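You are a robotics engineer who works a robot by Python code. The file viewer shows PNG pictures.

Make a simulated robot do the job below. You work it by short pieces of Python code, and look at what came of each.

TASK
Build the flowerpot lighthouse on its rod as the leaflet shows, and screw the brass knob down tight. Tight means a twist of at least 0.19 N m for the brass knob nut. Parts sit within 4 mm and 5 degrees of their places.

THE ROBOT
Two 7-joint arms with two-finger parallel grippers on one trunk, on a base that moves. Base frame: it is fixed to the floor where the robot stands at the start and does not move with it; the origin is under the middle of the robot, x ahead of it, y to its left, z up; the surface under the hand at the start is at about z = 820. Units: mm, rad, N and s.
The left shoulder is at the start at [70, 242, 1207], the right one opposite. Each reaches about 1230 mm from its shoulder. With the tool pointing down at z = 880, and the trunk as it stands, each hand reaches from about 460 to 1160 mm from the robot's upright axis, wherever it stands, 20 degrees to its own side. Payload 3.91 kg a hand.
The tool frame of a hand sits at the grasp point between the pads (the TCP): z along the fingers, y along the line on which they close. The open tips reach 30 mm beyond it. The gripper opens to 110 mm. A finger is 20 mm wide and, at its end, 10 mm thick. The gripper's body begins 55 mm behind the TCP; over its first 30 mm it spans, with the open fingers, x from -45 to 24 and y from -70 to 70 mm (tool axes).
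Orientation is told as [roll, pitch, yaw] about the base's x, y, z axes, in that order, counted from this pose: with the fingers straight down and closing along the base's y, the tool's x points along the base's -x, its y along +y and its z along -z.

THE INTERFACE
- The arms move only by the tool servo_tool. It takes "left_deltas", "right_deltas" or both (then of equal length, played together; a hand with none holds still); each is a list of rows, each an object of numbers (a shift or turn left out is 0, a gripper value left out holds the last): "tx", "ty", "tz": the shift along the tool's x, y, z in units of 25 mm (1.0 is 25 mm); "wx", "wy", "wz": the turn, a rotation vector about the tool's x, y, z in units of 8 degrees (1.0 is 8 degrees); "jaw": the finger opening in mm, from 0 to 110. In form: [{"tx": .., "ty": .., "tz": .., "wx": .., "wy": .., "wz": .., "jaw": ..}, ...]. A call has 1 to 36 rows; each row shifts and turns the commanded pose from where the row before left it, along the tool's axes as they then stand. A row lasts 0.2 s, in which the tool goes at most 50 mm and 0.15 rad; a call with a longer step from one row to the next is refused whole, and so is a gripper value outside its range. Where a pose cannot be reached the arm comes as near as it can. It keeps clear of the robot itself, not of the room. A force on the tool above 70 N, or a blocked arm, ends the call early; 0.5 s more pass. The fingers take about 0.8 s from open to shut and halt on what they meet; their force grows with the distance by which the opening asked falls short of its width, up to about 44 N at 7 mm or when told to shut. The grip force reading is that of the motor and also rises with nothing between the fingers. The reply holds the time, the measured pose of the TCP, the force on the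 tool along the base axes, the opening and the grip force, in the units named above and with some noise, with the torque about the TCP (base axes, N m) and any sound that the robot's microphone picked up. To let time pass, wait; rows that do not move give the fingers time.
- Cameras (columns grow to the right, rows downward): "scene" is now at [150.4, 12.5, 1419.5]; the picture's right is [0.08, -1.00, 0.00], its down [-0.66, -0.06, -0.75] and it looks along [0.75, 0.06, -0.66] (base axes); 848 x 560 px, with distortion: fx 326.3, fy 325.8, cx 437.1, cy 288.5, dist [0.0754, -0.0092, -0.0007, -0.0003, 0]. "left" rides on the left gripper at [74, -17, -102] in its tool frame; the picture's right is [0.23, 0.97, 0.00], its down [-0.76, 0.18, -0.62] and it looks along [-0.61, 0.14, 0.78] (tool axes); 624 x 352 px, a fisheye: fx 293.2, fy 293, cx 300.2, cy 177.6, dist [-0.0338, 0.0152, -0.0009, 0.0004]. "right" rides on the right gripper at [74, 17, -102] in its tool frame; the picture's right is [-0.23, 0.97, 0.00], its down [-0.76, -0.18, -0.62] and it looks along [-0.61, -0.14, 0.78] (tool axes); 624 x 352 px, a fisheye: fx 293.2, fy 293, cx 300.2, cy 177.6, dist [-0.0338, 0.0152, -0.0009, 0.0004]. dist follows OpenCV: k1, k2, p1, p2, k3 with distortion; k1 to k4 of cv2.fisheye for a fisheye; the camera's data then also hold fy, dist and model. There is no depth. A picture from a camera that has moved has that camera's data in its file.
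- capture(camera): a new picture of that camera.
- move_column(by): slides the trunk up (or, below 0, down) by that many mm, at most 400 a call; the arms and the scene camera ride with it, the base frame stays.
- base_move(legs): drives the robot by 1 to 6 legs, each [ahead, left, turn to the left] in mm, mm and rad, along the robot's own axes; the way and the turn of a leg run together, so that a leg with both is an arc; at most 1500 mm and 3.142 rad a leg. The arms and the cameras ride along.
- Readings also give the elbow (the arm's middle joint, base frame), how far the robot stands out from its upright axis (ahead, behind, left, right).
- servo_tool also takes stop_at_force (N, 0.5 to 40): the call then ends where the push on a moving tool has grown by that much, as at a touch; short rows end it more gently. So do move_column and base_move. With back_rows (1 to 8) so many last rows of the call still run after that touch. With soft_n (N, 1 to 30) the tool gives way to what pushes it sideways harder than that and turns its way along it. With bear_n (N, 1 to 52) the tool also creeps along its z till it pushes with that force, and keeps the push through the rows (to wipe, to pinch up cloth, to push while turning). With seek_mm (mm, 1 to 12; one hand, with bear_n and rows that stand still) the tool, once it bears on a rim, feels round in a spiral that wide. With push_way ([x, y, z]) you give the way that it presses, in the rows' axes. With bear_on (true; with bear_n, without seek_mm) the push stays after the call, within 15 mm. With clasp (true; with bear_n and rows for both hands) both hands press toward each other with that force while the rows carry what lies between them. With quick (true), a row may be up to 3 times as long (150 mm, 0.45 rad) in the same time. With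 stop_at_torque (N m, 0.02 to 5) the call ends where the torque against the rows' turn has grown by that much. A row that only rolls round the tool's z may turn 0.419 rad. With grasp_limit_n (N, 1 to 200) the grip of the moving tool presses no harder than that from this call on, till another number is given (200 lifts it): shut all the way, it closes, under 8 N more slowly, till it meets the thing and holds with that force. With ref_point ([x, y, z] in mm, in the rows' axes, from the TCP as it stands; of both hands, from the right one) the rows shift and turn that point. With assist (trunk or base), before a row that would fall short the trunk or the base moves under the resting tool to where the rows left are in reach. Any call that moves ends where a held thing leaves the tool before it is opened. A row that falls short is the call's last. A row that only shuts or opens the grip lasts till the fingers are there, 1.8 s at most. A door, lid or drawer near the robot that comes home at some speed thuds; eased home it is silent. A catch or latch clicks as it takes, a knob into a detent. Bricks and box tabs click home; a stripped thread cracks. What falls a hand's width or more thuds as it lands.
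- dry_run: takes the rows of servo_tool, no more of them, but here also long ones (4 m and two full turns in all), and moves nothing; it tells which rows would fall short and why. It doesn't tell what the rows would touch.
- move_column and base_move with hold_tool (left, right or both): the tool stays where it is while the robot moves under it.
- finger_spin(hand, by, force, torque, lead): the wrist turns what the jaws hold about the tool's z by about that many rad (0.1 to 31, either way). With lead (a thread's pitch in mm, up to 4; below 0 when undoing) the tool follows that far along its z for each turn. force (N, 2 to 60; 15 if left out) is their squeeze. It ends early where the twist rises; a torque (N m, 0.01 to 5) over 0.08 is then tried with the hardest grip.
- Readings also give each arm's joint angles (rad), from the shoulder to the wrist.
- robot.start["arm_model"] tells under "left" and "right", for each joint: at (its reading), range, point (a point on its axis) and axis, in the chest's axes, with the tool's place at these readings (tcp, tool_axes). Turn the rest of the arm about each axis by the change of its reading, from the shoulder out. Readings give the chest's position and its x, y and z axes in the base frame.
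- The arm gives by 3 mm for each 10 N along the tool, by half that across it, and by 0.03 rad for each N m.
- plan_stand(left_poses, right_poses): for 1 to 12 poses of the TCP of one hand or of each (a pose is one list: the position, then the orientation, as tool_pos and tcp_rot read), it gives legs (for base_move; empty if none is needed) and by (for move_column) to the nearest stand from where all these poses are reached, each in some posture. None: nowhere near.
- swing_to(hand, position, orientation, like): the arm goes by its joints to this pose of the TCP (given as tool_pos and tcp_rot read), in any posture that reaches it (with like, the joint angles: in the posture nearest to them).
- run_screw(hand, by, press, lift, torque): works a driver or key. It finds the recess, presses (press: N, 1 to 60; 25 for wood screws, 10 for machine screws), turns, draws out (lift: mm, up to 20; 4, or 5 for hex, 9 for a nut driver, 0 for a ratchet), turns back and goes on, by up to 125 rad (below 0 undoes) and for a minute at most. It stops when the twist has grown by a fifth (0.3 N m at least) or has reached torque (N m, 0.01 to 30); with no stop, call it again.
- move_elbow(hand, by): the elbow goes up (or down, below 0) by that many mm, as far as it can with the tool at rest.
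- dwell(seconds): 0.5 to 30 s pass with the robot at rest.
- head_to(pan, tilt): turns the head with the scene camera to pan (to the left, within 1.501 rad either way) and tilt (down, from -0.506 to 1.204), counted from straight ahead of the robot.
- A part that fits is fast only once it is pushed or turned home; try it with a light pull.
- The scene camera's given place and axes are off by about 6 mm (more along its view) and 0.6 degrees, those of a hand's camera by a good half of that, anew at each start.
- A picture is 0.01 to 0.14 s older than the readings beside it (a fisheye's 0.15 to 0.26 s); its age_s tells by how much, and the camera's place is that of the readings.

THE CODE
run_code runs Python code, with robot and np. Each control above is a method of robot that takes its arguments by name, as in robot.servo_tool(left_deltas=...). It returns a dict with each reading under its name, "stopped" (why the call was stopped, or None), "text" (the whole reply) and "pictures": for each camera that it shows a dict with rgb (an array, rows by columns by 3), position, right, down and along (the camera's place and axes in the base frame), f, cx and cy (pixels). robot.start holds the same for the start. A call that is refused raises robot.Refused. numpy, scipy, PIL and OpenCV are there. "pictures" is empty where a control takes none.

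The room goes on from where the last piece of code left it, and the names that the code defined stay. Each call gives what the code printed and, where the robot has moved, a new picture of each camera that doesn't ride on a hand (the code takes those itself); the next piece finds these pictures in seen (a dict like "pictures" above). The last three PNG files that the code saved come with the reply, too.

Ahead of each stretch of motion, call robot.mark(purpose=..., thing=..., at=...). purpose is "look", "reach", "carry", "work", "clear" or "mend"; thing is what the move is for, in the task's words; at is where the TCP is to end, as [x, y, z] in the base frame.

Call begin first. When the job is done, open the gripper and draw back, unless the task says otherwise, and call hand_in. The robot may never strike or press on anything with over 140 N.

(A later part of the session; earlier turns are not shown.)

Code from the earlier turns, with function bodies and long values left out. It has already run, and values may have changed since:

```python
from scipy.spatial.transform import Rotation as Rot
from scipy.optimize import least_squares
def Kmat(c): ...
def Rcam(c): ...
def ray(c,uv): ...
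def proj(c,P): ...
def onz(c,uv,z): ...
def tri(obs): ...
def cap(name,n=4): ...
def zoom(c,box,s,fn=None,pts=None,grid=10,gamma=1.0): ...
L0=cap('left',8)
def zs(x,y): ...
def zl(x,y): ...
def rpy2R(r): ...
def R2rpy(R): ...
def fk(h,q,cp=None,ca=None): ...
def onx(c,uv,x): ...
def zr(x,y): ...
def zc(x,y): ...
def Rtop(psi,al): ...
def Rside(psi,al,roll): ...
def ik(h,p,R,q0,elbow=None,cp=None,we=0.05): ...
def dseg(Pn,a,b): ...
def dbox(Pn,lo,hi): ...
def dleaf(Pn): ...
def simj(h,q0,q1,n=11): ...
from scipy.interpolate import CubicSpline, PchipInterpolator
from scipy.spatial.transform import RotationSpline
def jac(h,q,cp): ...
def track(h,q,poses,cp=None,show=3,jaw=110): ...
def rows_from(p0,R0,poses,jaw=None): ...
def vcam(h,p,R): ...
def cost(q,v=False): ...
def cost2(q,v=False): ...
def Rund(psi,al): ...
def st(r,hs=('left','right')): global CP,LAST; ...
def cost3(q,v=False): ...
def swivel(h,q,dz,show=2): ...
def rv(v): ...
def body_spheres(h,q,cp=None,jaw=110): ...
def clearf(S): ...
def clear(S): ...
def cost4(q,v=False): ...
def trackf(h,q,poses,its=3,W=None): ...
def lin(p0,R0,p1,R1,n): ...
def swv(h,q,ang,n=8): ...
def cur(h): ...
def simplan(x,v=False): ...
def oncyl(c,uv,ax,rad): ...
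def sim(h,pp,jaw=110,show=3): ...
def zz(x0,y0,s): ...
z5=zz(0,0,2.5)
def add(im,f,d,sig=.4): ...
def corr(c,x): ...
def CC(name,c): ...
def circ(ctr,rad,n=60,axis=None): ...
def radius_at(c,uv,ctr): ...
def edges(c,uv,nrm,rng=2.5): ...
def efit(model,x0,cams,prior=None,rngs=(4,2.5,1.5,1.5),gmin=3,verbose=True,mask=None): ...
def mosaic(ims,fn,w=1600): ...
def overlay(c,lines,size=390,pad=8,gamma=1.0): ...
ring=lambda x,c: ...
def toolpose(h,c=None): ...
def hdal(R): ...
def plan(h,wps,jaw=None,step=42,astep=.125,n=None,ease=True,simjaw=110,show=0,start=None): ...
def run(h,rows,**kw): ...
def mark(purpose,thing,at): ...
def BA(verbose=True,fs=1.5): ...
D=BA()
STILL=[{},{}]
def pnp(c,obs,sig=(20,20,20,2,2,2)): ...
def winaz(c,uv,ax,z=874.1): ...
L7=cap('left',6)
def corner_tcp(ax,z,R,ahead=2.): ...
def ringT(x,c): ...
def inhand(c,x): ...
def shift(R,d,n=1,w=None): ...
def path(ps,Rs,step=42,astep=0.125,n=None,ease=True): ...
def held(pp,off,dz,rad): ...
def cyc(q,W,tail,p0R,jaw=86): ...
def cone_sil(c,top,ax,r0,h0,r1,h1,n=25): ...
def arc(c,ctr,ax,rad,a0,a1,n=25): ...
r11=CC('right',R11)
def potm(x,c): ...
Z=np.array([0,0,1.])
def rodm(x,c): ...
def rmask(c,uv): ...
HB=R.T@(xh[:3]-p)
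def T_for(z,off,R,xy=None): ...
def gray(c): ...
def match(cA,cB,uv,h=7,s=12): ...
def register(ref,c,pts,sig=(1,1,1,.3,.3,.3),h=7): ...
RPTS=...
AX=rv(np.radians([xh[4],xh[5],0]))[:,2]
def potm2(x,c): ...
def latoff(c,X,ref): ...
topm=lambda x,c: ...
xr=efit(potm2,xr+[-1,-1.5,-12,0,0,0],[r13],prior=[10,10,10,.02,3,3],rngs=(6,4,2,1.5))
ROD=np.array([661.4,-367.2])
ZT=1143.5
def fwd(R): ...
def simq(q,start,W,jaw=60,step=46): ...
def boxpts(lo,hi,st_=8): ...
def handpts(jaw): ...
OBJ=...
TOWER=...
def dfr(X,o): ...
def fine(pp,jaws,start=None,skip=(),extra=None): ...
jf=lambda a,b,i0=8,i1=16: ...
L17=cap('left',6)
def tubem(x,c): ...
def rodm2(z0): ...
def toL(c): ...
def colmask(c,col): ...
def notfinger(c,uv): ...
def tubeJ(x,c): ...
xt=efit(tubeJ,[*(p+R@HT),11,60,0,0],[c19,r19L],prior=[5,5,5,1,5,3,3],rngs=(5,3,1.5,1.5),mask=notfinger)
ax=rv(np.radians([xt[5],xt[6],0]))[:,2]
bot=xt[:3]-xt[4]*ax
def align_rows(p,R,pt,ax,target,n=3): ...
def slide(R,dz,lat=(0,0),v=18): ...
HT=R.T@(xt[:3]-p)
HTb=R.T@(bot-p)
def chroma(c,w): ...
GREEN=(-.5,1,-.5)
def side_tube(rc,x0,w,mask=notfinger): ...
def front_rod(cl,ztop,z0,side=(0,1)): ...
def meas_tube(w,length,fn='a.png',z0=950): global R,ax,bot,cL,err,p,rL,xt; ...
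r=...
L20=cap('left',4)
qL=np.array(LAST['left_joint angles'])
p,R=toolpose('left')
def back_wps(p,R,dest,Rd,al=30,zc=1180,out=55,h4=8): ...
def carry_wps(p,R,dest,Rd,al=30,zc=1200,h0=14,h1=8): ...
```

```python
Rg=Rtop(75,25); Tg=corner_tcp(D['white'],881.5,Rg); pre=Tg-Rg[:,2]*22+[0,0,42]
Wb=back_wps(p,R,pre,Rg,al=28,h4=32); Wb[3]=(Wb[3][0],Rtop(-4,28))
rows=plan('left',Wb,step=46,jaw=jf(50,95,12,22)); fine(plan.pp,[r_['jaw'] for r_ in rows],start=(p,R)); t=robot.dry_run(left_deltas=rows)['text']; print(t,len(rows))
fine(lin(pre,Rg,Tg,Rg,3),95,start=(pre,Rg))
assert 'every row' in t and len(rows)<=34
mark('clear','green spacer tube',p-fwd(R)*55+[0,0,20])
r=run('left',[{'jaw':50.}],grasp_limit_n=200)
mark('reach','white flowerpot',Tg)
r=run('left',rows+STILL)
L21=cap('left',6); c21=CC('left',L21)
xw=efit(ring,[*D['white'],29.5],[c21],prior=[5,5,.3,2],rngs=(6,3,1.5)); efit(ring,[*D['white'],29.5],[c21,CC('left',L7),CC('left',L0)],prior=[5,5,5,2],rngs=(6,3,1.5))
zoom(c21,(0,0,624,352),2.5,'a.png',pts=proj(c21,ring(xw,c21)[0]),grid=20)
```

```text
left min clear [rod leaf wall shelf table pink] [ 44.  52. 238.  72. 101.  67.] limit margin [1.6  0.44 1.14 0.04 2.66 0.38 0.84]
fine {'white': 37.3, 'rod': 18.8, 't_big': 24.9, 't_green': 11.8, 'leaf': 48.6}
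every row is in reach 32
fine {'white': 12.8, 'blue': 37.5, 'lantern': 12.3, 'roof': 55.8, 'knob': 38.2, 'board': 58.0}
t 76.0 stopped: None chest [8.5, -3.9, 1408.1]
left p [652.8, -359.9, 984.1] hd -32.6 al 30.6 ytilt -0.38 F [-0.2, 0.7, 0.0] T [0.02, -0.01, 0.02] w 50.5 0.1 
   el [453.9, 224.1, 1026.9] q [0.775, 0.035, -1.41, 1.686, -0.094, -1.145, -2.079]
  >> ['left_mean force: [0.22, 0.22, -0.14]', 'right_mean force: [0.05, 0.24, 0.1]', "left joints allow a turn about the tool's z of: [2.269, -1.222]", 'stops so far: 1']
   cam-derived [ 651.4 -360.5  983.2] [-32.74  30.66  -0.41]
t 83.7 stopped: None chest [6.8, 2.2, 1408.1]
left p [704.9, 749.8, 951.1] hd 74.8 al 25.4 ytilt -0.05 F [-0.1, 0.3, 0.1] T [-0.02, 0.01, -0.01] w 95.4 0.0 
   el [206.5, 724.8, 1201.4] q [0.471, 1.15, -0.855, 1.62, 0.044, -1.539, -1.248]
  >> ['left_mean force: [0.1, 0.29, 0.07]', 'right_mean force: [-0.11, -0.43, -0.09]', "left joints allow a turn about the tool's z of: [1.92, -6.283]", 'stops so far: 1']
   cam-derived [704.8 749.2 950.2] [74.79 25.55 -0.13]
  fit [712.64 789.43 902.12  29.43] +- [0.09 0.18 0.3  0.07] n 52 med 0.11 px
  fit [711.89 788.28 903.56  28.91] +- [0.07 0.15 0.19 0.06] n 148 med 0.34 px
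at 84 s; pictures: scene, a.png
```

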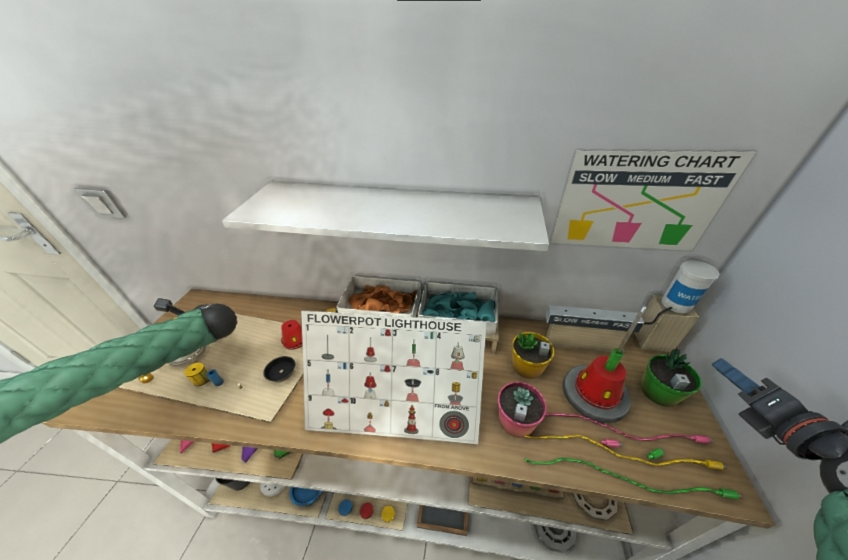

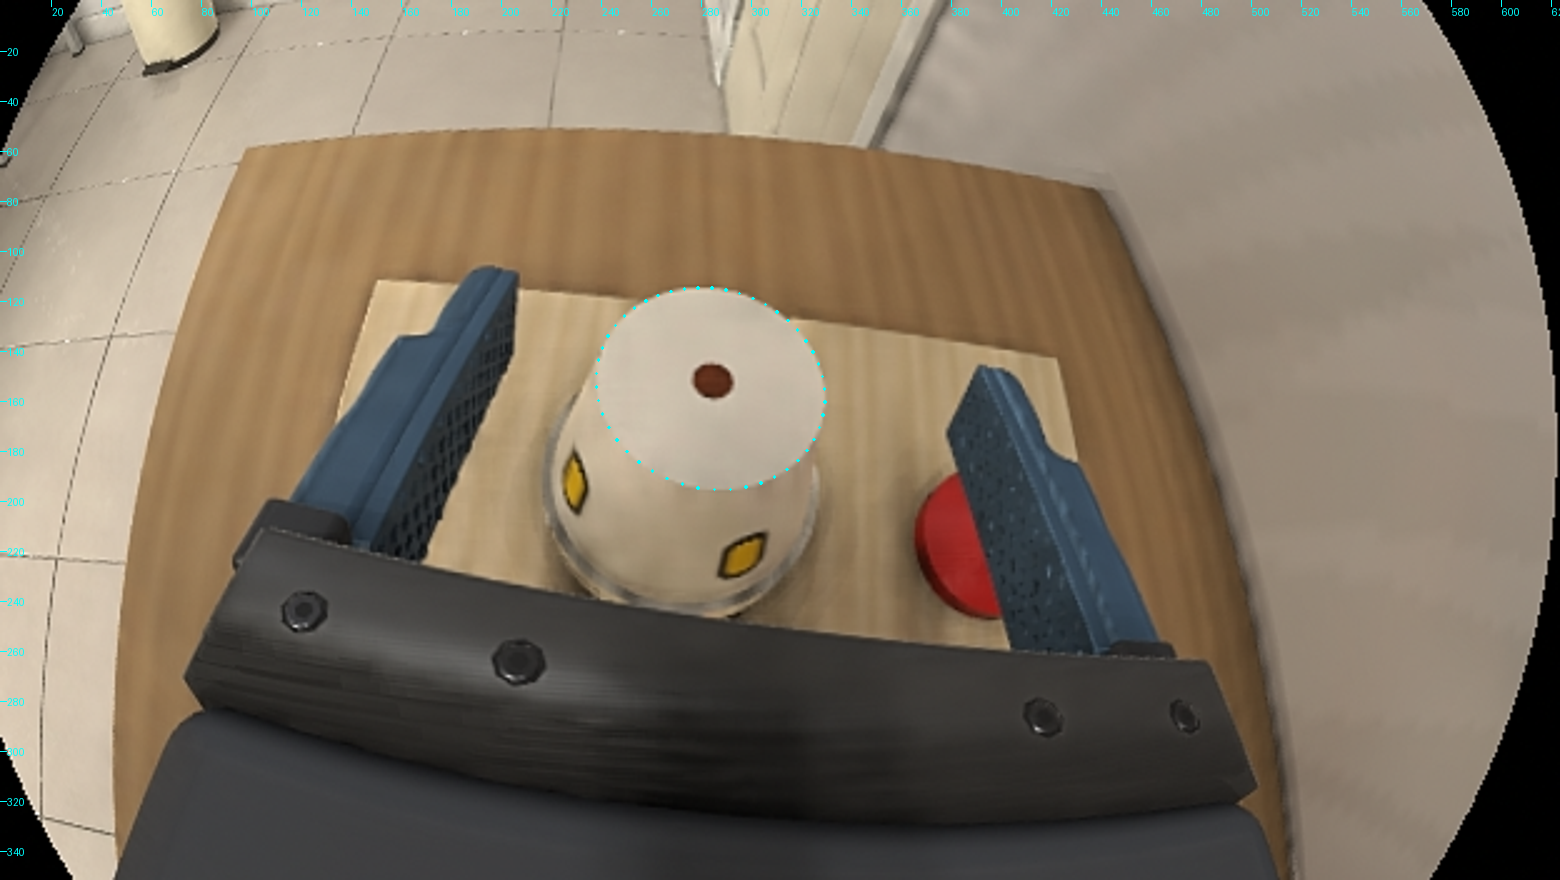

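```python
print('commanded pre',pre)
print(winaz(c21,z5(574,483),xw,865.5),winaz(c21,z5(743,555),xw,865.5))
Tg=corner_tcp(xw,881.5,Rg)
rows=plan('left',[(Tg,Rg)],step=18,ease=2,simjaw=95)
mark('reach','white flowerpot',Tg)
r=run('left',rows+STILL)
def check_corner(x0,rad):
    global cL
    Lc=cap('left',4); cL=CC('left',Lc); x=efit(ring,[*x0[:3],rad],[cL],prior=[30,30,30,.01],rngs=(8,4,2,1.5),mask=notfinger)
    p,R=toolpose('left',Lc); cn=p+R@[-10,0,30.]; d=x[:3]-cn; o=np.array([d@fwd(R),d@R[:,1],d[2]]); print('axis from corner: fwd %.1f right %.1f up %.1f'%tuple(o)); return x,o
x,o=check_corner(xw,29.4)
if abs(o[0]+2)<1.8 and abs(o[1])<2.5:
    r=run('left',[{'jaw':0.}])
    L22=cap('left',4); c22=CC('left',L22)
    xh=efit(ringT,[*x[:3],29.4,0,0],[c22],prior=[30,30,30,.01,10,10],rngs=(8,4,2,1.5),mask=notfinger); inhand(L22,xh)
    zoom(c22,(160,0,460,260),3,'a.png',pts=proj(c22,ringT(xh,c22)[0]))
```

```text
commanded pre [701.526 749.303 954.539]
(np.float64(195.9), np.float64(37.6)) (np.float64(284.6), np.float64(37.0))
left min clear [rod leaf wall shelf table pink] [830. 153. 887. 156.  55. 630.] limit margin [1.61 1.42 1.69 0.9  2.82 0.47 1.76]
t 85.2 stopped: None chest [6.6, 2.3, 1408.1]
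left p [707.3, 768.4, 903.3] hd 75.3 al 24.8 ytilt 0.12 F [-0.4, -0.3, -0.1] T [0.03, 0.01, 0.03] w 95.4 0.1 
   el [206.9, 715.1, 1179.0] q [0.456, 1.107, -0.871, 1.517, 0.0, -1.475, -1.211]
  >> ['left_mean force: [0.03, 0.4, 0.1]', 'right_mean force: [0.16, 0.25, -0.13]', "left joints allow a turn about the tool's z of: [1.92, -6.283]", 'stops so far: 1']
   cam-derived [705.9 767.9 901.8] [75.27 24.95  0.04]
  fit [712.04 788.52 901.4   29.4 ] +- [0.05 0.07 0.11 0.01] n 52 med 0.11 px
axis from corner: fwd -1.5 right 0.7 up 21.3
t 86.4 stopped: None chest [6.5, 2.2, 1408.1]
left p [707.4, 768.3, 902.9] hd 75.5 al 24.8 ytilt 0.07 F [-0.8, 0.6, 1.4] T [0.03, -0.01, -0.04] w 67.1 44.0 
   el [206.9, 715.1, 1179.0] q [0.456, 1.105, -0.871, 1.515, 0.002, -1.475, -1.211]
  >> ['left_mean force: [-0.4, 0.06, 0.27]', 'right_mean force: [-0.16, 0.03, 0.08]', "left joints allow a turn about the tool's z of: [1.92, -6.283]", 'stops so far: 1']
   cam-derived [706.  767.9 901.5] [75.31 25.05  0.04]
  fit [712.32 789.46 901.42  29.4    0.15   0.08] +- [0.06 0.1  0.17 0.01 0.2  0.18] n 63 med 0.08 px
   in tool: [ 9.44  0.61 20.42] axis [ 0.905  0.003 -0.425]
at 86 s; pictures: scene, a.png
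```

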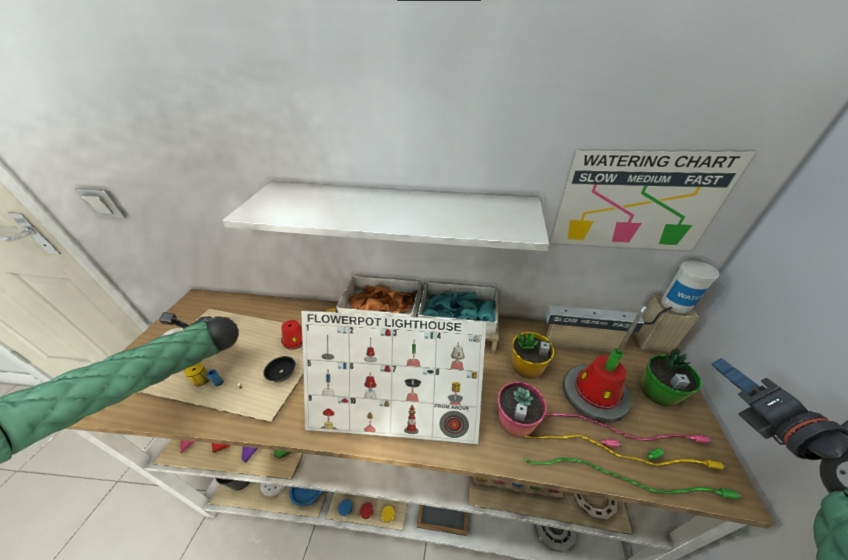

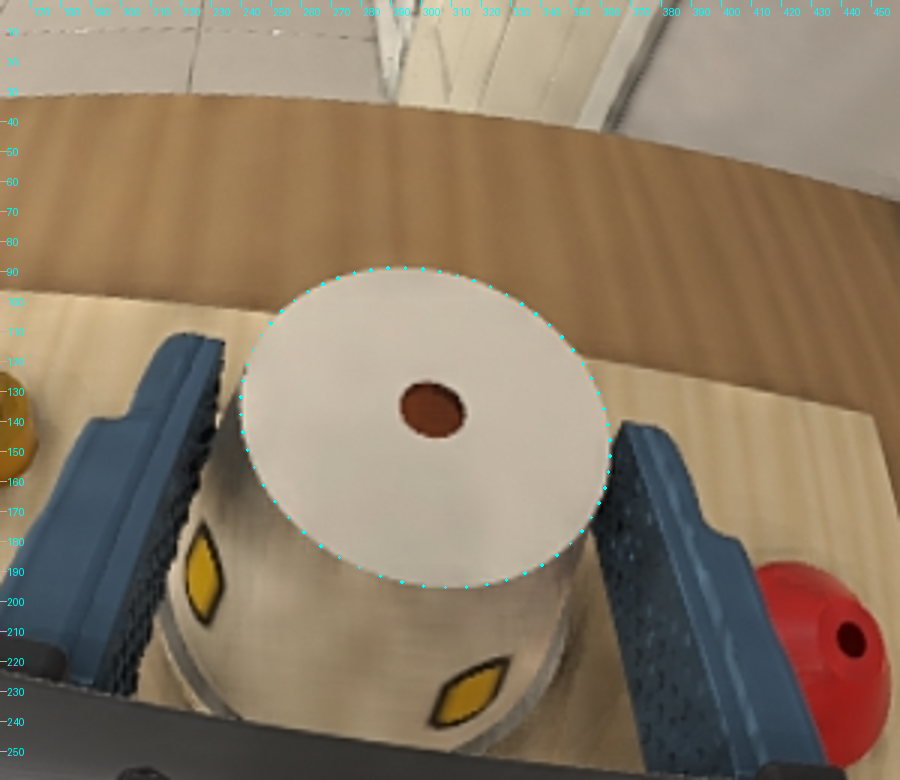

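```python
p,R=toolpose('left',L22); HW=R.T@(xh[:3]-p)
a1=winaz(c22,(160+204/3-.5,573/3-.5),xh,xh[2]-36.5);a2=winaz(c22,(160+470/3-.5,692/3-.5),xh,xh[2]-36.5); print(a1,a2)
az=(a1[0]+a2[0]-90)/2; hp=hdal(R)[0]+83.3-az; print('place heading',hp)
Rr=Rtop(hp,25)
mark('carry','white flowerpot',T_for(998,HW,Rr))
r=run('left',shift(R,[0,0,12],w=[1,2,3,3]))
assert r['stopped'] is None and r['left_gripper_width']>66.3
p,R=toolpose('left'); OBJ['white']=None
W=carry_wps(p,R,T_for(1243,HW,Rr,ROD+[-4,22]),Rr,al=25,zc=1208,h0=45,h1=22); W[0]=(p+[-2,-4,45],R); W+=[(T_for(1222,HW,Rr),Rr),(T_for(ZT+14,HW,Rr),Rr)]
rows=plan('left',W,step=47,astep=.135,ease=3,simjaw=67); print(len(rows))
ex=np.concatenate([circ([0,0,-h],rr_,24)@R+HW for h,rr_ in ((0,30),(62,45),(79,47))])
fine(plan.pp,67,start=(p,R),extra=ex); print([np.round(a+b@HW).tolist() for a,b in plan.pp[-9:]],plan.Q[:,1].max())
t=robot.dry_run(left_deltas=rows[:36])['text']; print(t)
```

```text
(np.float64(195.1), np.float64(37.0)) (np.float64(284.5), np.float64(36.9))
place heading -36.19
t 87.8 stopped: None chest [6.8, 3.0, 1409.3]
left p [709.5, 769.5, 914.0] hd 75.2 al 25.2 ytilt 0.15 F [0.2, 1.5, -2.1] T [0.01, -0.03, -0.02] w 67.1 43.5 
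   el [209.8, 715.7, 1189.2] q [0.471, 1.121, -0.883, 1.532, 0.019, -1.482, -1.215]
  >> ["left joints allow a turn about the tool's z of: [1.92, -6.283]", 'stops so far: 1']
   cam-derived [707.1 769.1 911.9] [75.25 25.22  0.15]
left min clear [rod leaf wall shelf table pink] [ 25.  39. 262.  48.  77. 181.] limit margin [1.6  0.41 1.23 0.04 2.47 0.47 0.76]
33
fine {'blue': 49.4, 'lantern': 24.8, 'roof': 47.5, 'knob': 37.4, 'rod': 23.8, 'board': 13.1, 'leaf': 31.8, 'shelf': 47.3}
[[657.0, -142.0, 1254.0], [657.0, -188.0, 1258.0], [656.0, -234.0, 1258.0], [656.0, -281.0, 1254.0], [657.0, -327.0, 1247.0], [661.0, -366.0, 1227.0], [661.0, -367.0, 1192.0], [661.0, -367.0, 1169.0], [661.0, -367.0, 1158.0]] 1.4259877374968883
every row is in reach
at 88 s; pictures: scene
```

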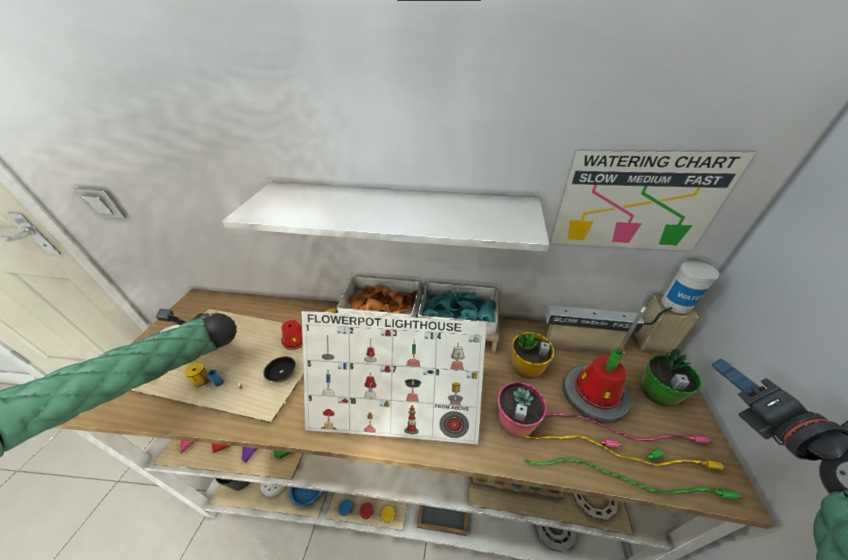

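```python
def path(ps,Rs,step=42,astep=0.125,n=None,ease=True):
    ps=np.array(ps,float); Rr=Rot.from_matrix(np.array(Rs))
    seg=np.array([max(np.linalg.norm(ps[i+1]-ps[i])/step,(Rr[i].inv()*Rr[i+1]).magnitude()/astep,1e-3) for i in range(len(ps)-1)])
    t=np.r_[0,np.cumsum(seg)]; cs=PchipInterpolator(t,ps); rs=RotationSpline(t,Rr)
    tt=np.linspace(0,t[-1],600); PP=cs(tt); RR=rs(tt)
    ds=np.maximum(np.linalg.norm(np.diff(PP,axis=0),axis=1)/step,(RR[:-1].inv()*RR[1:]).magnitude()/astep)+1e-9
    s=np.r_[0,np.cumsum(ds)]; e=(3,3) if ease is True else (ease if isinstance(ease,tuple) else (ease,ease))
    W=lambda n:np.minimum(1,np.minimum(np.arange(1,n+1)/(e[0]+1),np.arange(n,0,-1)/(e[1]+1)))
    if n is None:
        n=1
        while W(n).sum()<s[-1]: n+=1
    w=W(n); u=np.cumsum(w)/w.sum()*s[-1]; ti=np.interp(u,s,tt)
    return [(cs(x),rs(x).as_matrix()) for x in ti]
W[3]=(W[3][0]+[0,0,4],W[3][1]); W[2]=(W[2][0]+[-4,0,6],W[2][1])
rows=plan('left',W,step=47,astep=.135,ease=(3,8),simjaw=67); print(len(rows))
fine(plan.pp,67,start=(p,R),extra=ex); print([np.round(a+b@HW).tolist() for a,b in plan.pp[-9:]],plan.Q[:,1].max())
t=robot.dry_run(left_deltas=rows[:36])['text']; print(t); assert 'every row' in t and len(rows)<=36
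r=run('left',rows+STILL)
def meas_pot(r0,H,rrim,off,w=None,fn='a.png',hole=5.25):
    global xh,cL,rL,p,R,xr,AX
    Lc=cap('left',8); cL=CC('left',Lc); rL=toL(register(r11,CC('right',cap('right',8)),RPTS)); p,R=toolpose('left',Lc)
    xh=efit(ringT,[*(p+R@off),r0,0,0],[cL],prior=[30,30,30,.01,10,10],rngs=(8,4,2,1.5),mask=notfinger); inhand(Lc,xh)
    AX=rv(np.radians([xh[4],xh[5],0]))[:,2]
    def pm(x,c):
        top=x[:3]; k,H,rr_,r0_=x[3:7]
        return cone_sil(c,top,AX,r0_+2*k,2,r0_+(H-21)*k,H-21)+cone_sil(c,top,AX,rr_,H-12,rr_,H-2,6)+[arc(c,top,AX,r0_,-80,80),arc(c,top-H*AX,AX,rr_,-80,80)]
    xr=efit(pm,[*xh[:3],.2,H,rrim,r0],[rL if w is None else chroma(rL,w)],prior=[3,3,5,.02,3,3,.7],rngs=(5,3,2,1.5),mask=notfinger,gmin=2)
    nR,oR,_=latoff(rL,xr,ROD); print('hole-rod by pose',xh[:2]-ROD,'side',latoff(rL,xh,ROD)[1],'| side seen %.2f'%oR,'top above tip: by pose %.1f, seen %.1f'%(xh[2]-ZT,xr[2]-ZT))
    u=proj(cL,xh[:3]).astype(int)
    mosaic([zoom(cL,(u[0]-18,u[1]-17,u[0]+18,u[1]+19),18,gamma=.6,grid=5,pts=np.r_[proj(cL,circ(xh[:3],hole,30)),proj(cL,circ([*ROD,ZT],3.4,16))]),overlay(rL,pm(xr,rL),800)],fn)
    return nR,oR
nR,oR=meas_pot(29.4,79,46,HW)
```

```text
Traceback (most recent call last):
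  File "code67", line 15, in <module>
    W[3]=(W[3][0]+[0,0,4],W[3][1]); W[2]=(W[2][0]+[-4,0,6],W[2][1])
          ~~~~~~~^~~~~~~~
TypeError: can only concatenate tuple (not "list") to tuple
at 88 s; pictures: none, as the robot has not moved
```

```python
W=[(np.array(a,float),b) for a,b in W]
W[3]=(W[3][0]+[0,0,4],W[3][1]); W[2]=(W[2][0]+[-4,0,6],W[2][1])
rows=plan('left',W,step=47,astep=.135,ease=(3,8),simjaw=67); print(len(rows))
fine(plan.pp,67,start=(p,R),extra=ex); print([np.round(a+b@HW).tolist() for a,b in plan.pp[-9:]],plan.Q[:,1].max())
t=robot.dry_run(left_deltas=rows[:36])['text']; print(t); assert 'every row' in t and len(rows)<=36
r=run('left',rows+STILL)
def meas_pot(r0,H,rrim,off,w=None,fn='a.png',hole=5.25):
    global xh,cL,rL,p,R,xr,AX
    Lc=cap('left',8); cL=CC('left',Lc); rL=toL(register(r11,CC('right',cap('right',8)),RPTS)); p,R=toolpose('left',Lc)
    xh=efit(ringT,[*(p+R@off),r0,0,0],[cL],prior=[30,30,30,.01,10,10],rngs=(8,4,2,1.5),mask=notfinger); inhand(Lc,xh)
    AX=rv(np.radians([xh[4],xh[5],0]))[:,2]
    def pm(x,c):
        top=x[:3]; k,H,rr_,r0_=x[3:7]
        return cone_sil(c,top,AX,r0_+2*k,2,r0_+(H-21)*k,H-21)+cone_sil(c,top,AX,rr_,H-12,rr_,H-2,6)+[arc(c,top,AX,r0_,-80,80),arc(c,top-H*AX,AX,rr_,-80,80)]
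    xr=efit(pm,[*xh[:3],.2,H,rrim,r0],[rL if w is None else chroma(rL,w)],prior=[3,3,5,.02,3,3,.7],rngs=(5,3,2,1.5),mask=notfinger,gmin=2)
    nR,oR,_=latoff(rL,xr,ROD); print('hole-rod by pose',xh[:2]-ROD,'side',latoff(rL,xh,ROD)[1],'| side seen %.2f'%oR,'top above tip: by pose %.1f, seen %.1f'%(xh[2]-ZT,xr[2]-ZT))
    u=proj(cL,xh[:3]).astype(int)
    mosaic([zoom(cL,(u[0]-18,u[1]-17,u[0]+18,u[1]+19),18,gamma=.6,grid=5,pts=np.r_[proj(cL,circ(xh[:3],hole,30)),proj(cL,circ([*ROD,ZT],3.4,16))]),overlay(rL,pm(xr,rL),800)],fn)
    return nR,oR
nR,oR=meas_pot(29.4,79,46,HW)
```

```text
left min clear [rod leaf wall shelf table pink] [ 25.  39. 262.  48.  77. 180.] limit margin [1.6  0.41 1.23 0.04 2.47 0.47 0.76]
36
fine {'blue': 49.3, 'lantern': 24.7, 'roof': 47.5, 'knob': 37.4, 'rod': 25.2, 'board': 13.0, 'leaf': 36.2, 'shelf': 47.1}
[[656.0, -260.0, 1256.0], [657.0, -301.0, 1252.0], [657.0, -336.0, 1245.0], [660.0, -362.0, 1232.0], [661.0, -367.0, 1208.0], [661.0, -367.0, 1188.0], [661.0, -367.0, 1173.0], [661.0, -367.0, 1163.0], [661.0, -367.0, 1158.0]] 1.427941876176384
every row is in reach
t 96.7 stopped: None chest [9.5, -4.8, 1408.5]
left p [640.6, -354.1, 1151.6] hd -36.0 al 25.3 ytilt -0.42 F [-0.5, -0.7, -1.6] T [0.03, 0.03, -0.01] w 67.1 43.9 
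   el [508.7, 230.4, 1094.5] q [0.93, 0.044, -1.349, 1.888, 0.028, -1.272, -2.131]
  >> ['left_mean force: [0.05, 0.28, -1.81]', 'right_mean force: [-0.01, -0.22, 0.06]', "left joints allow a turn about the tool's z of: [2.269, -1.222]", 'stops so far: 1']
   cam-derived [ 639.8 -355.2 1151.6] [-36.2   25.33  -0.39]
reg n 9 pnp [-1.04 -0.19 -0.74  0.07 -0.06  0.  ] rms 0.07
  fit [ 657.48 -368.85 1151.49   29.4     0.52   -0.13] +- [0.09 0.09 0.19 0.01 0.19 0.21] n 60 med 0.10 px
   in tool: [ 9.48  0.58 20.28] axis [ 0.905  0.002 -0.425]
  fit [ 657.28 -366.93 1152.16    0.21   78.14   46.93   28.42] +- [2.15 2.38 0.2  0.   0.93 0.57 0.36] n 92 med 0.18 px
hole-rod by pose [-3.922 -1.654] side 1.752727715352507 | side seen 3.20 top above tip: by pose 8.0, seen 8.7
at 97 s; pictures: scene, a.png
```

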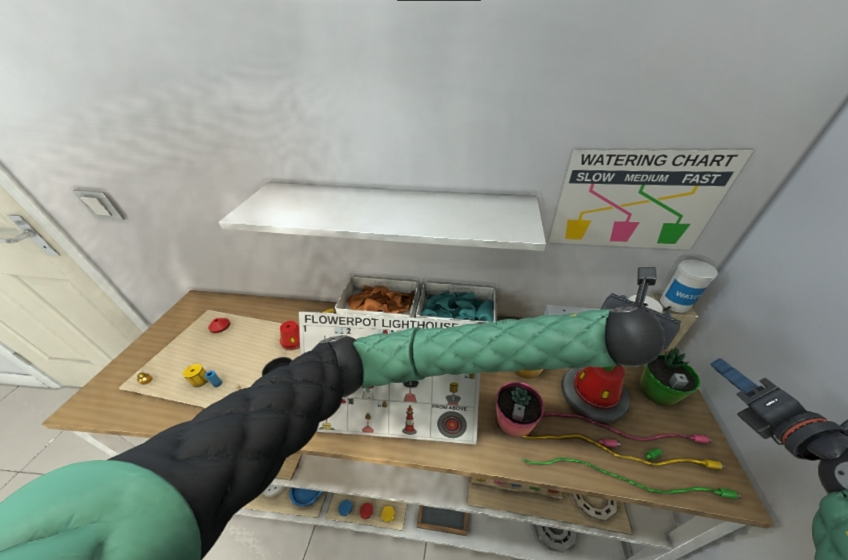

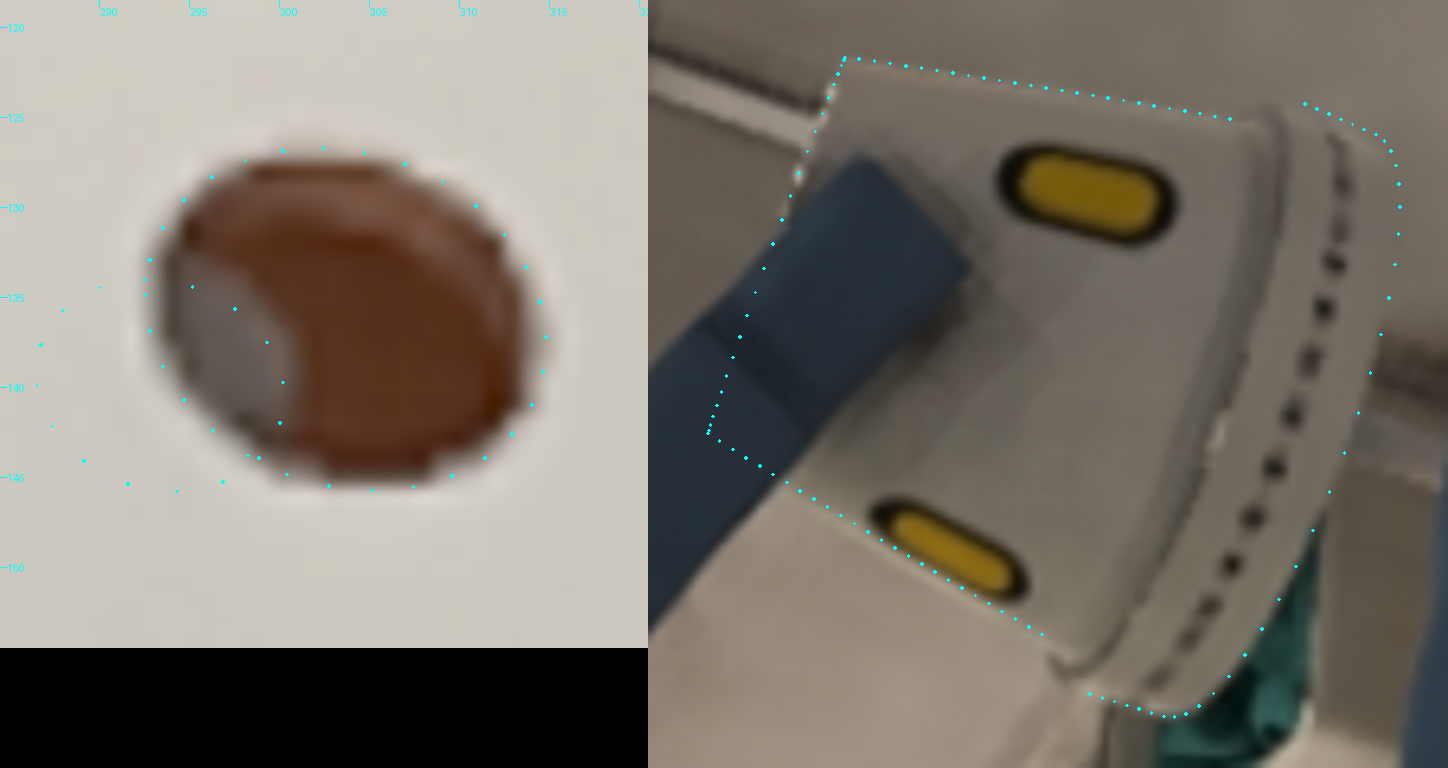

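```python
def tipxy(c,pts,zt):
    X=np.array([onz(c,u,zt)[:2] for u in pts]); s=least_squares(lambda x:np.linalg.norm(X-x,axis=1)-3.38,ROD); return s.x
t=tipxy(cL,[(295.3,132.7),(298,134),(300,136.2),(301,139),(300.8,142)],xh[2]-8.3); e=xh[:2]-t; print('hole-tip',e,'side',e@nR)
e=e+nR*(oR-.4-e@nR)*.5
p,R=toolpose('left')
r=run('left',shift(R,[-e[0],-e[1],-2],w=[2,2,1])+STILL,stop_at_force=2.5)
nR,oR=meas_pot(29.4,79,46,HW)
```

```text
hole-tip [-4.553 -0.641] side 2.9034927826956354
t 97.9 stopped: None chest [9.5, -4.8, 1408.5]
left p [643.7, -353.6, 1149.8] hd -36.0 al 25.3 ytilt -0.42 F [0.5, -0.6, -1.9] T [0.04, 0.01, 0.02] w 67.1 44.3 
   el [511.6, 228.5, 1091.1] q [0.932, 0.045, -1.347, 1.881, 0.03, -1.264, -2.131]
  >> ['left_mean force: [-0.26, -0.13, -1.93]', 'right_mean force: [-0.26, -0.13, -0.12]', "left joints allow a turn about the tool's z of: [2.269, -1.222]", 'stops so far: 1']
   cam-derived [ 644.1 -354.1 1149.7] [-36.17  25.29  -0.37]
reg n 9 pnp [-1.07 -0.18 -0.72  0.08 -0.06  0.01] rms 0.08
  fit [ 661.85 -367.8  1149.6    29.4     0.47   -0.13] +- [0.08 0.08 0.18 0.01 0.19 0.2 ] n 60 med 0.07 px
   in tool: [ 9.44  0.59 20.31] axis [ 0.905  0.002 -0.425]
  fit [ 661.6  -366.24 1151.14    0.21   78.76   47.1    28.27] +- [2.1  2.28 0.13 0.   0.89 0.54 0.34] n 96 med 0.16 px
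hole-rod by pose [ 0.445 -0.605] side -0.7377824920333128 | side seen 0.50 top above tip: by pose 6.1, seen 7.6
at 98 s; pictures: scene, a.png
```

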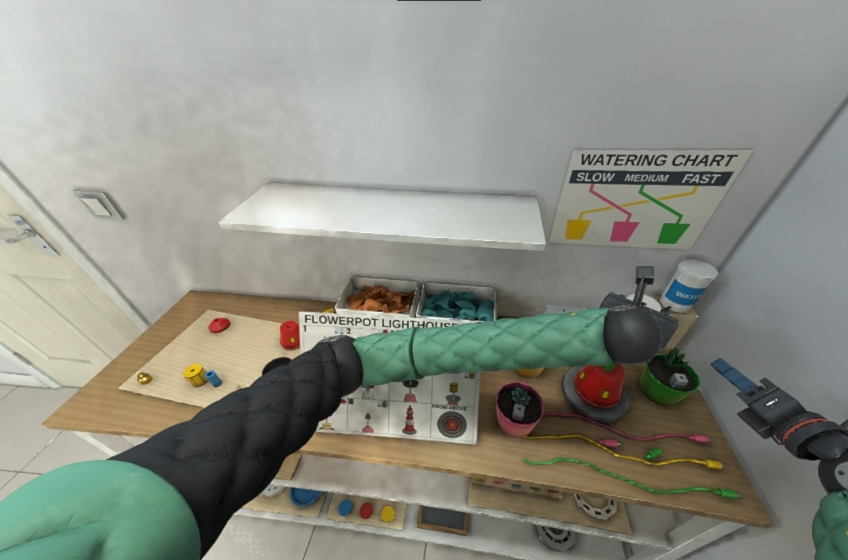

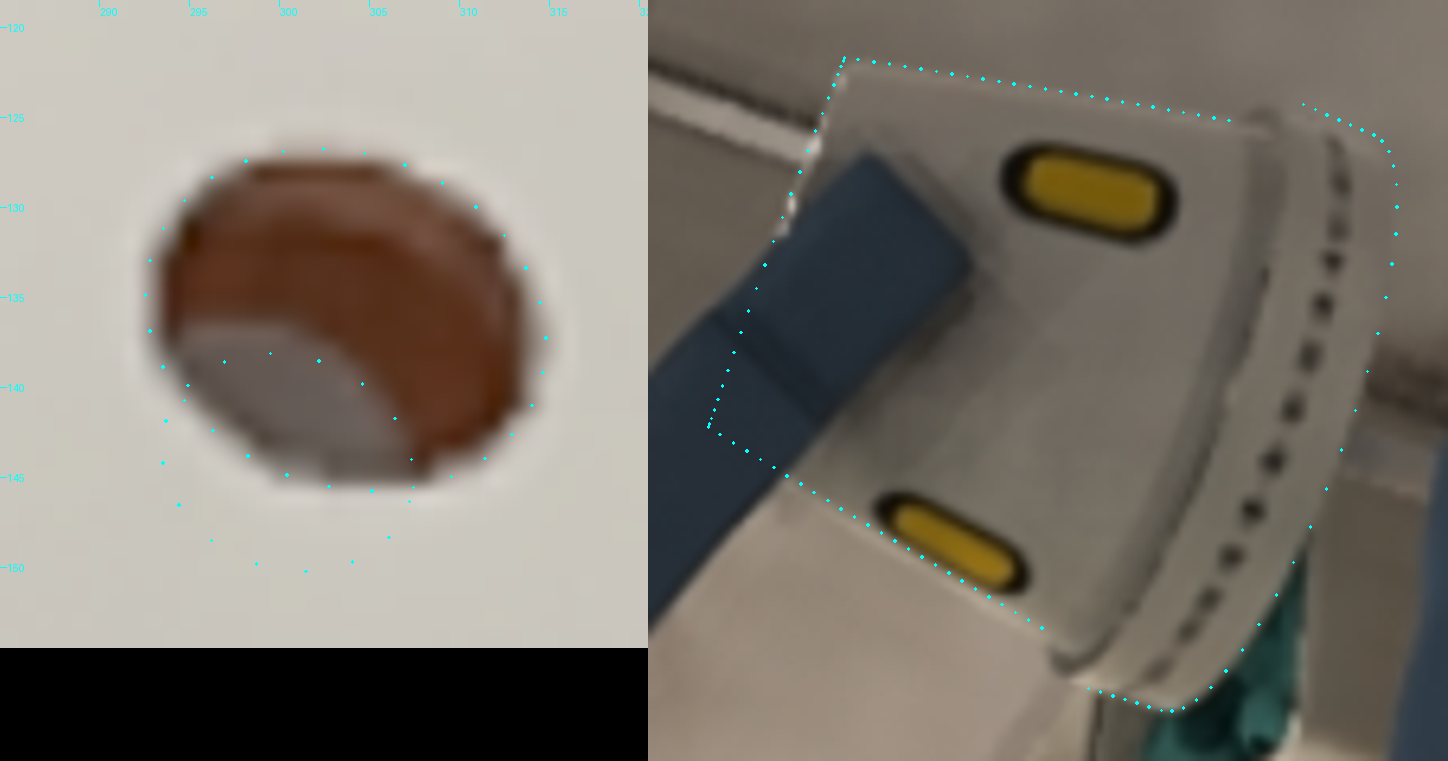

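```python
p,R=toolpose('left')
r=run('left',shift(R,[.5,.1,-6],3)+shift(R,[0,0,-10],3),stop_at_force=3)
if not r['stopped']:
    p,R=toolpose('left'); top=p+R@HW; print(top)
    r=run('left',slide(R,top[2]-1008,(-.5,.5),v=22))
    if not r['stopped']: r=run('left',shift(R,[0,0,-18],9),stop_at_force=2.5)
p,R=toolpose('left'); print('top',p+R@HW)
L23=cap('left',4); R23=cap('right',4); mosaic([zoom(L23,(160,0,460,260),2.5),zoom(R23,(200,80,460,240),3.2)],'a.png')
```

```text
t 99.5 stopped: None chest [9.5, -4.7, 1408.5]
left p [645.2, -354.2, 1134.9] hd -36.0 al 25.3 ytilt -0.42 F [0.0, 0.0, -1.7] T [0.02, 0.08, 0.01] w 67.1 43.8 
   el [505.2, 232.0, 1086.7] q [0.92, 0.051, -1.361, 1.868, 0.012, -1.243, -2.122]
  >> ["left joints allow a turn about the tool's z of: [2.443, -1.222]", 'stops so far: 1']
   cam-derived [ 644.2 -354.7 1133.7] [-36.21  25.31  -0.45]
[ 662.036 -368.478 1133.497]
t 101.4 stopped: None chest [8.5, -5.5, 1408.6]
left p [644.9, -353.2, 1008.2] hd -36.0 al 25.1 ytilt -0.39 F [0.7, -0.3, -2.0] T [-0.01, 0.02, 0.0] w 67.1 43.9 
   el [463.6, 246.4, 1039.9] q [0.806, 0.079, -1.442, 1.751, -0.145, -1.082, -2.044]
  >> ["left joints allow a turn about the tool's z of: [2.269, -1.396]", 'stops so far: 1']
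   cam-derived [ 643.4 -352.9 1006. ] [-36.15  25.36  -0.49]
t 103.1 stopped: stopped in row 6 (left hand): the force on the tool changed by as much as was asked; the commanded pose now lies on the row's line, as far along as the tool got chest [8.3, -5.4, 1408.5]
left p [645.0, -354.7, 1000.3] hd -36.0 al 25.1 ytilt -0.39 F [-0.6, 0.6, -0.4] T [0.0, 0.01, 0.01] w 67.1 43.7 
   el [460.0, 251.2, 1037.2] q [0.799, 0.079, -1.447, 1.738, -0.154, -1.072, -2.037]
  >> ["left joints allow a turn about the tool's z of: [2.269, -1.396]", 'stops so far: 1']
   cam-derived [ 643.4 -353.6  999.1] [-36.24  25.25  -0.37]
top [ 661.2   -367.392  998.9  ]
at 103 s; pictures: scene, a.png
```

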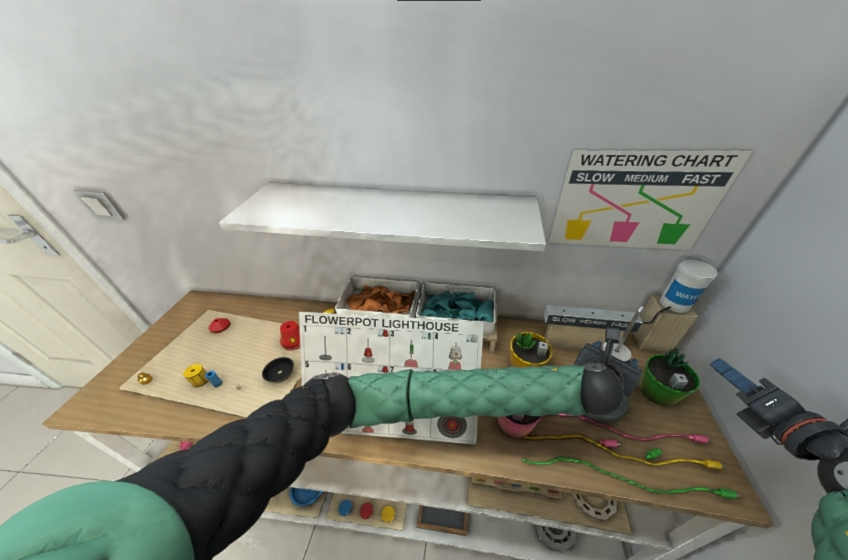

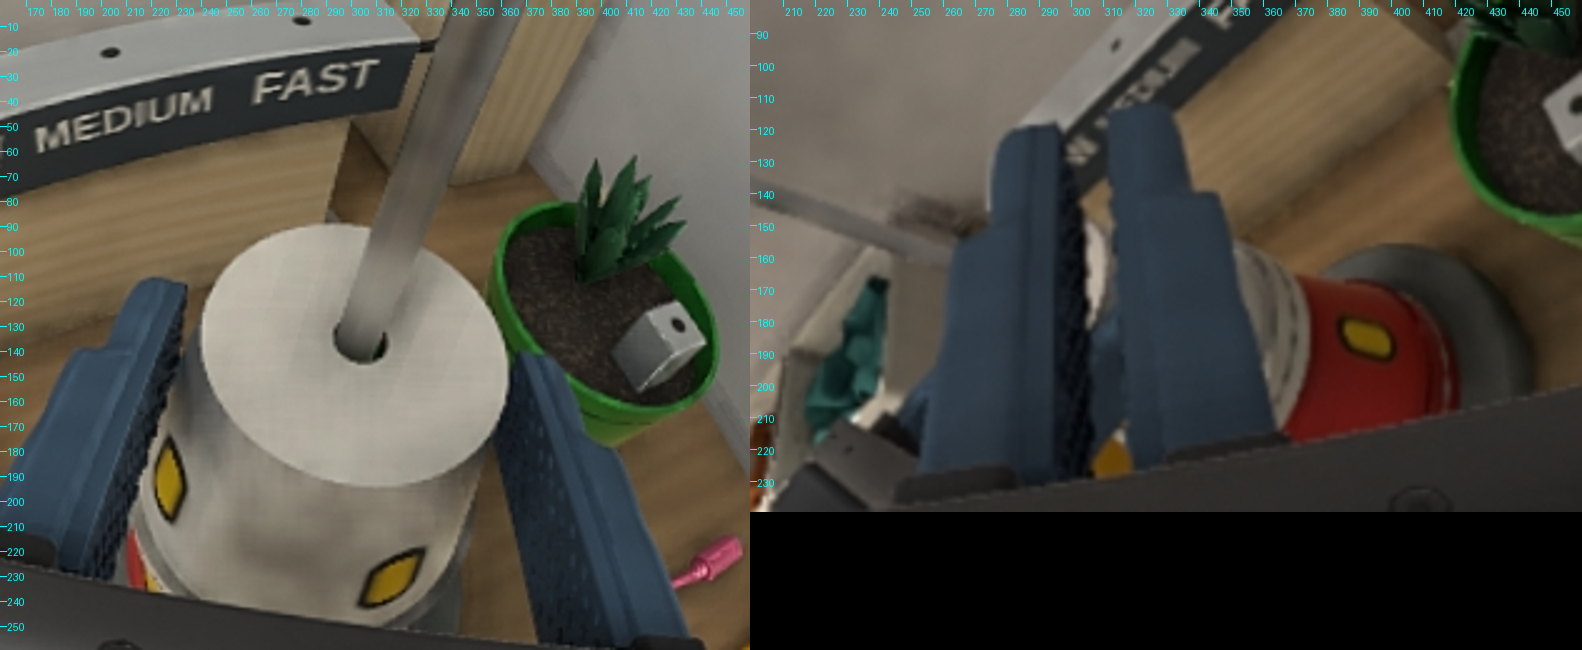

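```python
TOWER['t_white']=(*ROD,920,47,999,30); TOWER.pop('t_green',None)
OBJ['blue']=(*D['blue'][:2],823,11,872,11); OBJ['lantern']=(*D['lantern'][:2],823,21.5,872,21.5)
qL=np.array(LAST['left_joint angles']); p,R=toolpose('left')
for hk in (50,60,70,80):
    Rg=Rtop(hk,30); Gg=np.r_[D['blue'][:2],855]; Tg=Gg-17*Rg[:,2]; pre=Tg-Rg[:,2]*22+[0,0,42]; print(hk)
    fine(lin(pre,Rg,Tg,Rg,3),38,start=(pre,Rg))
    Wb=back_wps(p,R,pre,Rg,al=28,h4=hk*.5); Wb[3]=(Wb[3][0],Rtop(-4,28)); Wb[4]=((622,450,1150),Wb[4][1])
    q=simq(qL,(p,R),Wb,jaw=60); q=simq(q,(pre,Rg),[(Tg,Rg)],jaw=40)
```

```text
50
fine {'blue': 8.0, 'lantern': 6.2, 'saucer': 22.5, 'board': 16.3}
29 rows; elbow [ 143.  751. 1269.] [ 0.38  1.34 -1.07  2.   -0.06 -1.36 -1.12] [ 20.  50. 267.  82.  67.  73.] right 101 lim [1.53 0.49 1.11 0.04 2.66 0.62 0.87] q2max 1.45 q6min 1.10
4 rows; elbow [ 152.  740. 1237.] [ 0.36  1.27 -1.09  1.88 -0.1  -1.3  -1.1 ] [806.  91. 887. 248.  14. 534.] right 432 lim [1.52 1.24 1.48 0.53 2.76 0.65 1.88] q2max 1.32 q6min 1.30
60
fine {'blue': 8.0, 'lantern': 10.0, 'saucer': 18.7, 'board': 16.3}
29 rows; elbow [ 159.  740. 1241.] [ 0.39  1.27 -1.04  1.97  0.01 -1.53 -1.1 ] [ 20.  50. 267.  82.  67.  73.] right 101 lim [1.55 0.49 1.11 0.04 2.66 0.48 0.87] q2max 1.40 q6min 1.10
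4 rows; elbow [ 165.  729. 1214.] [ 0.38  1.22 -1.06  1.86 -0.03 -1.46 -1.08] [782.  65. 885. 239.  14. 514.] right 429 lim [1.53 1.3  1.51 0.56 2.83 0.49 1.9 ] q2max 1.26 q6min 1.46
70
fine {'blue': 8.0, 'lantern': 13.7, 'saucer': 14.6, 'board': 16.3}
30 rows; elbow [ 175.  727. 1213.] [ 0.41  1.21 -1.    1.93  0.07 -1.68 -1.07] [ 20.  42. 267.  82.  67.  73.] right 101 lim [1.56 0.49 1.11 0.04 2.66 0.33 0.87] q2max 1.34 q6min 1.10
4 rows; elbow [ 179.  716. 1191.] [ 0.39  1.16 -1.02  1.82  0.04 -1.6  -1.05] [763.  41. 882. 229.  14. 499.] right 427 lim [1.54 1.37 1.54 0.6  2.79 0.34 1.93] q2max 1.20 q6min 1.60
80
fine {'blue': 8.0, 'lantern': 17.8, 'saucer': 11.2, 'board': 16.3}
30 rows; elbow [ 191.  712. 1187.] [ 0.42  1.14 -0.95  1.88  0.13 -1.82 -1.04] [ 20.  19. 267.  82.  67.  73.] right 101 lim [1.57 0.49 1.11 0.04 2.66 0.19 0.87] q2max 1.29 q6min 1.10
4 rows; elbow [ 192.  702. 1168.] [ 0.4   1.1  -0.98  1.77  0.09 -1.74 -1.01] [750.  20. 879. 212.  14. 491.] right 423 lim [1.55 1.43 1.59 0.65 2.74 0.2  1.97] q2max 1.14 q6min 1.74
at 103 s; pictures: none, as the robot has not moved
```

```python
hk=62; Rg=Rtop(hk,30); Gg=np.r_[D['blue'][:2],855]; Tg=Gg-17*Rg[:,2]; pre=Tg-Rg[:,2]*22+[0,0,48]
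Wb=back_wps(p,R,pre,Rg,al=28,h4=hk*.45); Wb[3]=(Wb[3][0],Rtop(-6,28)); Wb[4]=((622,460,1150),Wb[4][1])
rows=plan('left',Wb,step=46,jaw=jf(90,40,8,18)); fine(plan.pp,[r_['jaw'] for r_ in rows],start=(p,R)); t=robot.dry_run(left_deltas=rows)['text']; print(t,len(rows))
assert 'every row' in t and len(rows)<=34
mark('clear','white flowerpot',p-fwd(R)*55+[0,0,20])
r=run('left',[{'jaw':90.}])
L24=cap('left',4)
mark('reach','blue spacer tube',Tg)
r=run('left',rows+STILL); print('commanded',pre)
L25=cap('left',6); c25=CC('left',L25)
xg=efit(ring,[*D['blue'],11],[c25],prior=[5,5,5,.01],rngs=(6,3,1.5),mask=notfinger if False else None)
xl=efit(ring,[*D['lantern'],21],[c25,CC('left',L17)],prior=[5,5,5,2],rngs=(6,3,1.5))
c24=CC('left',L24); x=efit(ringT,[*ROD,999,29.4,0,0],[c24],prior=[30,30,30,.01,10,10],rngs=(8,4,2,1.5),mask=notfinger)
zoom(c25,(0,0,624,352),2.5,'a.png',pts=np.r_[proj(c25,ring(xg,c25)[0]),proj(c25,ring(xl,c25)[0])],grid=20)
S25=cap('scene',8); zoom(S25,(550,290,680,430),6,'b.png')
```

```text
left min clear [rod leaf wall shelf table pink] [ 46.  50. 248.  73.  71.  70.] limit margin [1.57 0.49 1.11 0.04 2.66 0.45 0.87]
fine {'blue': 29.7, 'lantern': 47.9, 'rod': 39.7, 't_big': 44.7, 't_white': 10.6, 'leaf': 52.7}
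every row is in reach 29
t 103.9 stopped: None chest [8.1, -5.2, 1408.6]
left p [645.2, -351.6, 1000.5] hd -36.0 al 25.3 ytilt -0.39 F [0.4, -0.4, 0.2] T [0.03, -0.01, 0.01] w 90.0 0.1 
   el [463.4, 248.7, 1035.7] q [0.801, 0.079, -1.447, 1.74, -0.152, -1.073, -2.037]
  >> ['left_mean force: [-0.12, -0.25, -0.34]', 'right_mean force: [-0.36, 0.09, -0.14]', "left joints allow a turn about the tool's z of: [2.269, -1.396]", 'stops so far: 1']
   cam-derived [ 643.6 -352.   999.7] [-36.19  25.47  -0.32]
t 110.9 stopped: None chest [4.6, 2.1, 1408.6]
left p [607.9, 612.1, 923.7] hd 62.1 al 29.9 ytilt 0.11 F [0.5, 0.0, 0.6] T [-0.05, -0.02, 0.0] w 39.9 0.1 
   el [169.6, 746.2, 1233.9] q [0.428, 1.251, -1.049, 1.969, 0.03, -1.574, -1.1]
  >> ['left_mean force: [0.05, 0.0, 0.04]', 'right_mean force: [-0.08, 0.0, 0.15]', "left joints allow a turn about the tool's z of: [2.094, -5.585]", 'stops so far: 1']
   cam-derived [606.8 612.2 921.1] [62.05 30.05  0.02]
commanded [605.785 612.407 922.5  ]
  fit [621.89 640.12 871.72  11.  ] +- [0.2  0.22 0.63 0.01] n 52 med 0.16 px
  fit [628.79 687.71 876.2   20.41] +- [0.2  0.28 0.39 0.06] n 100 med 0.28 px
  fit [ 661.41 -366.41  998.67   29.4     0.01    0.07] +- [0.07 0.09 0.17 0.01 0.19 0.21] n 66 med 0.12 px
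at 111 s; pictures: scene, a.png, b.png
```

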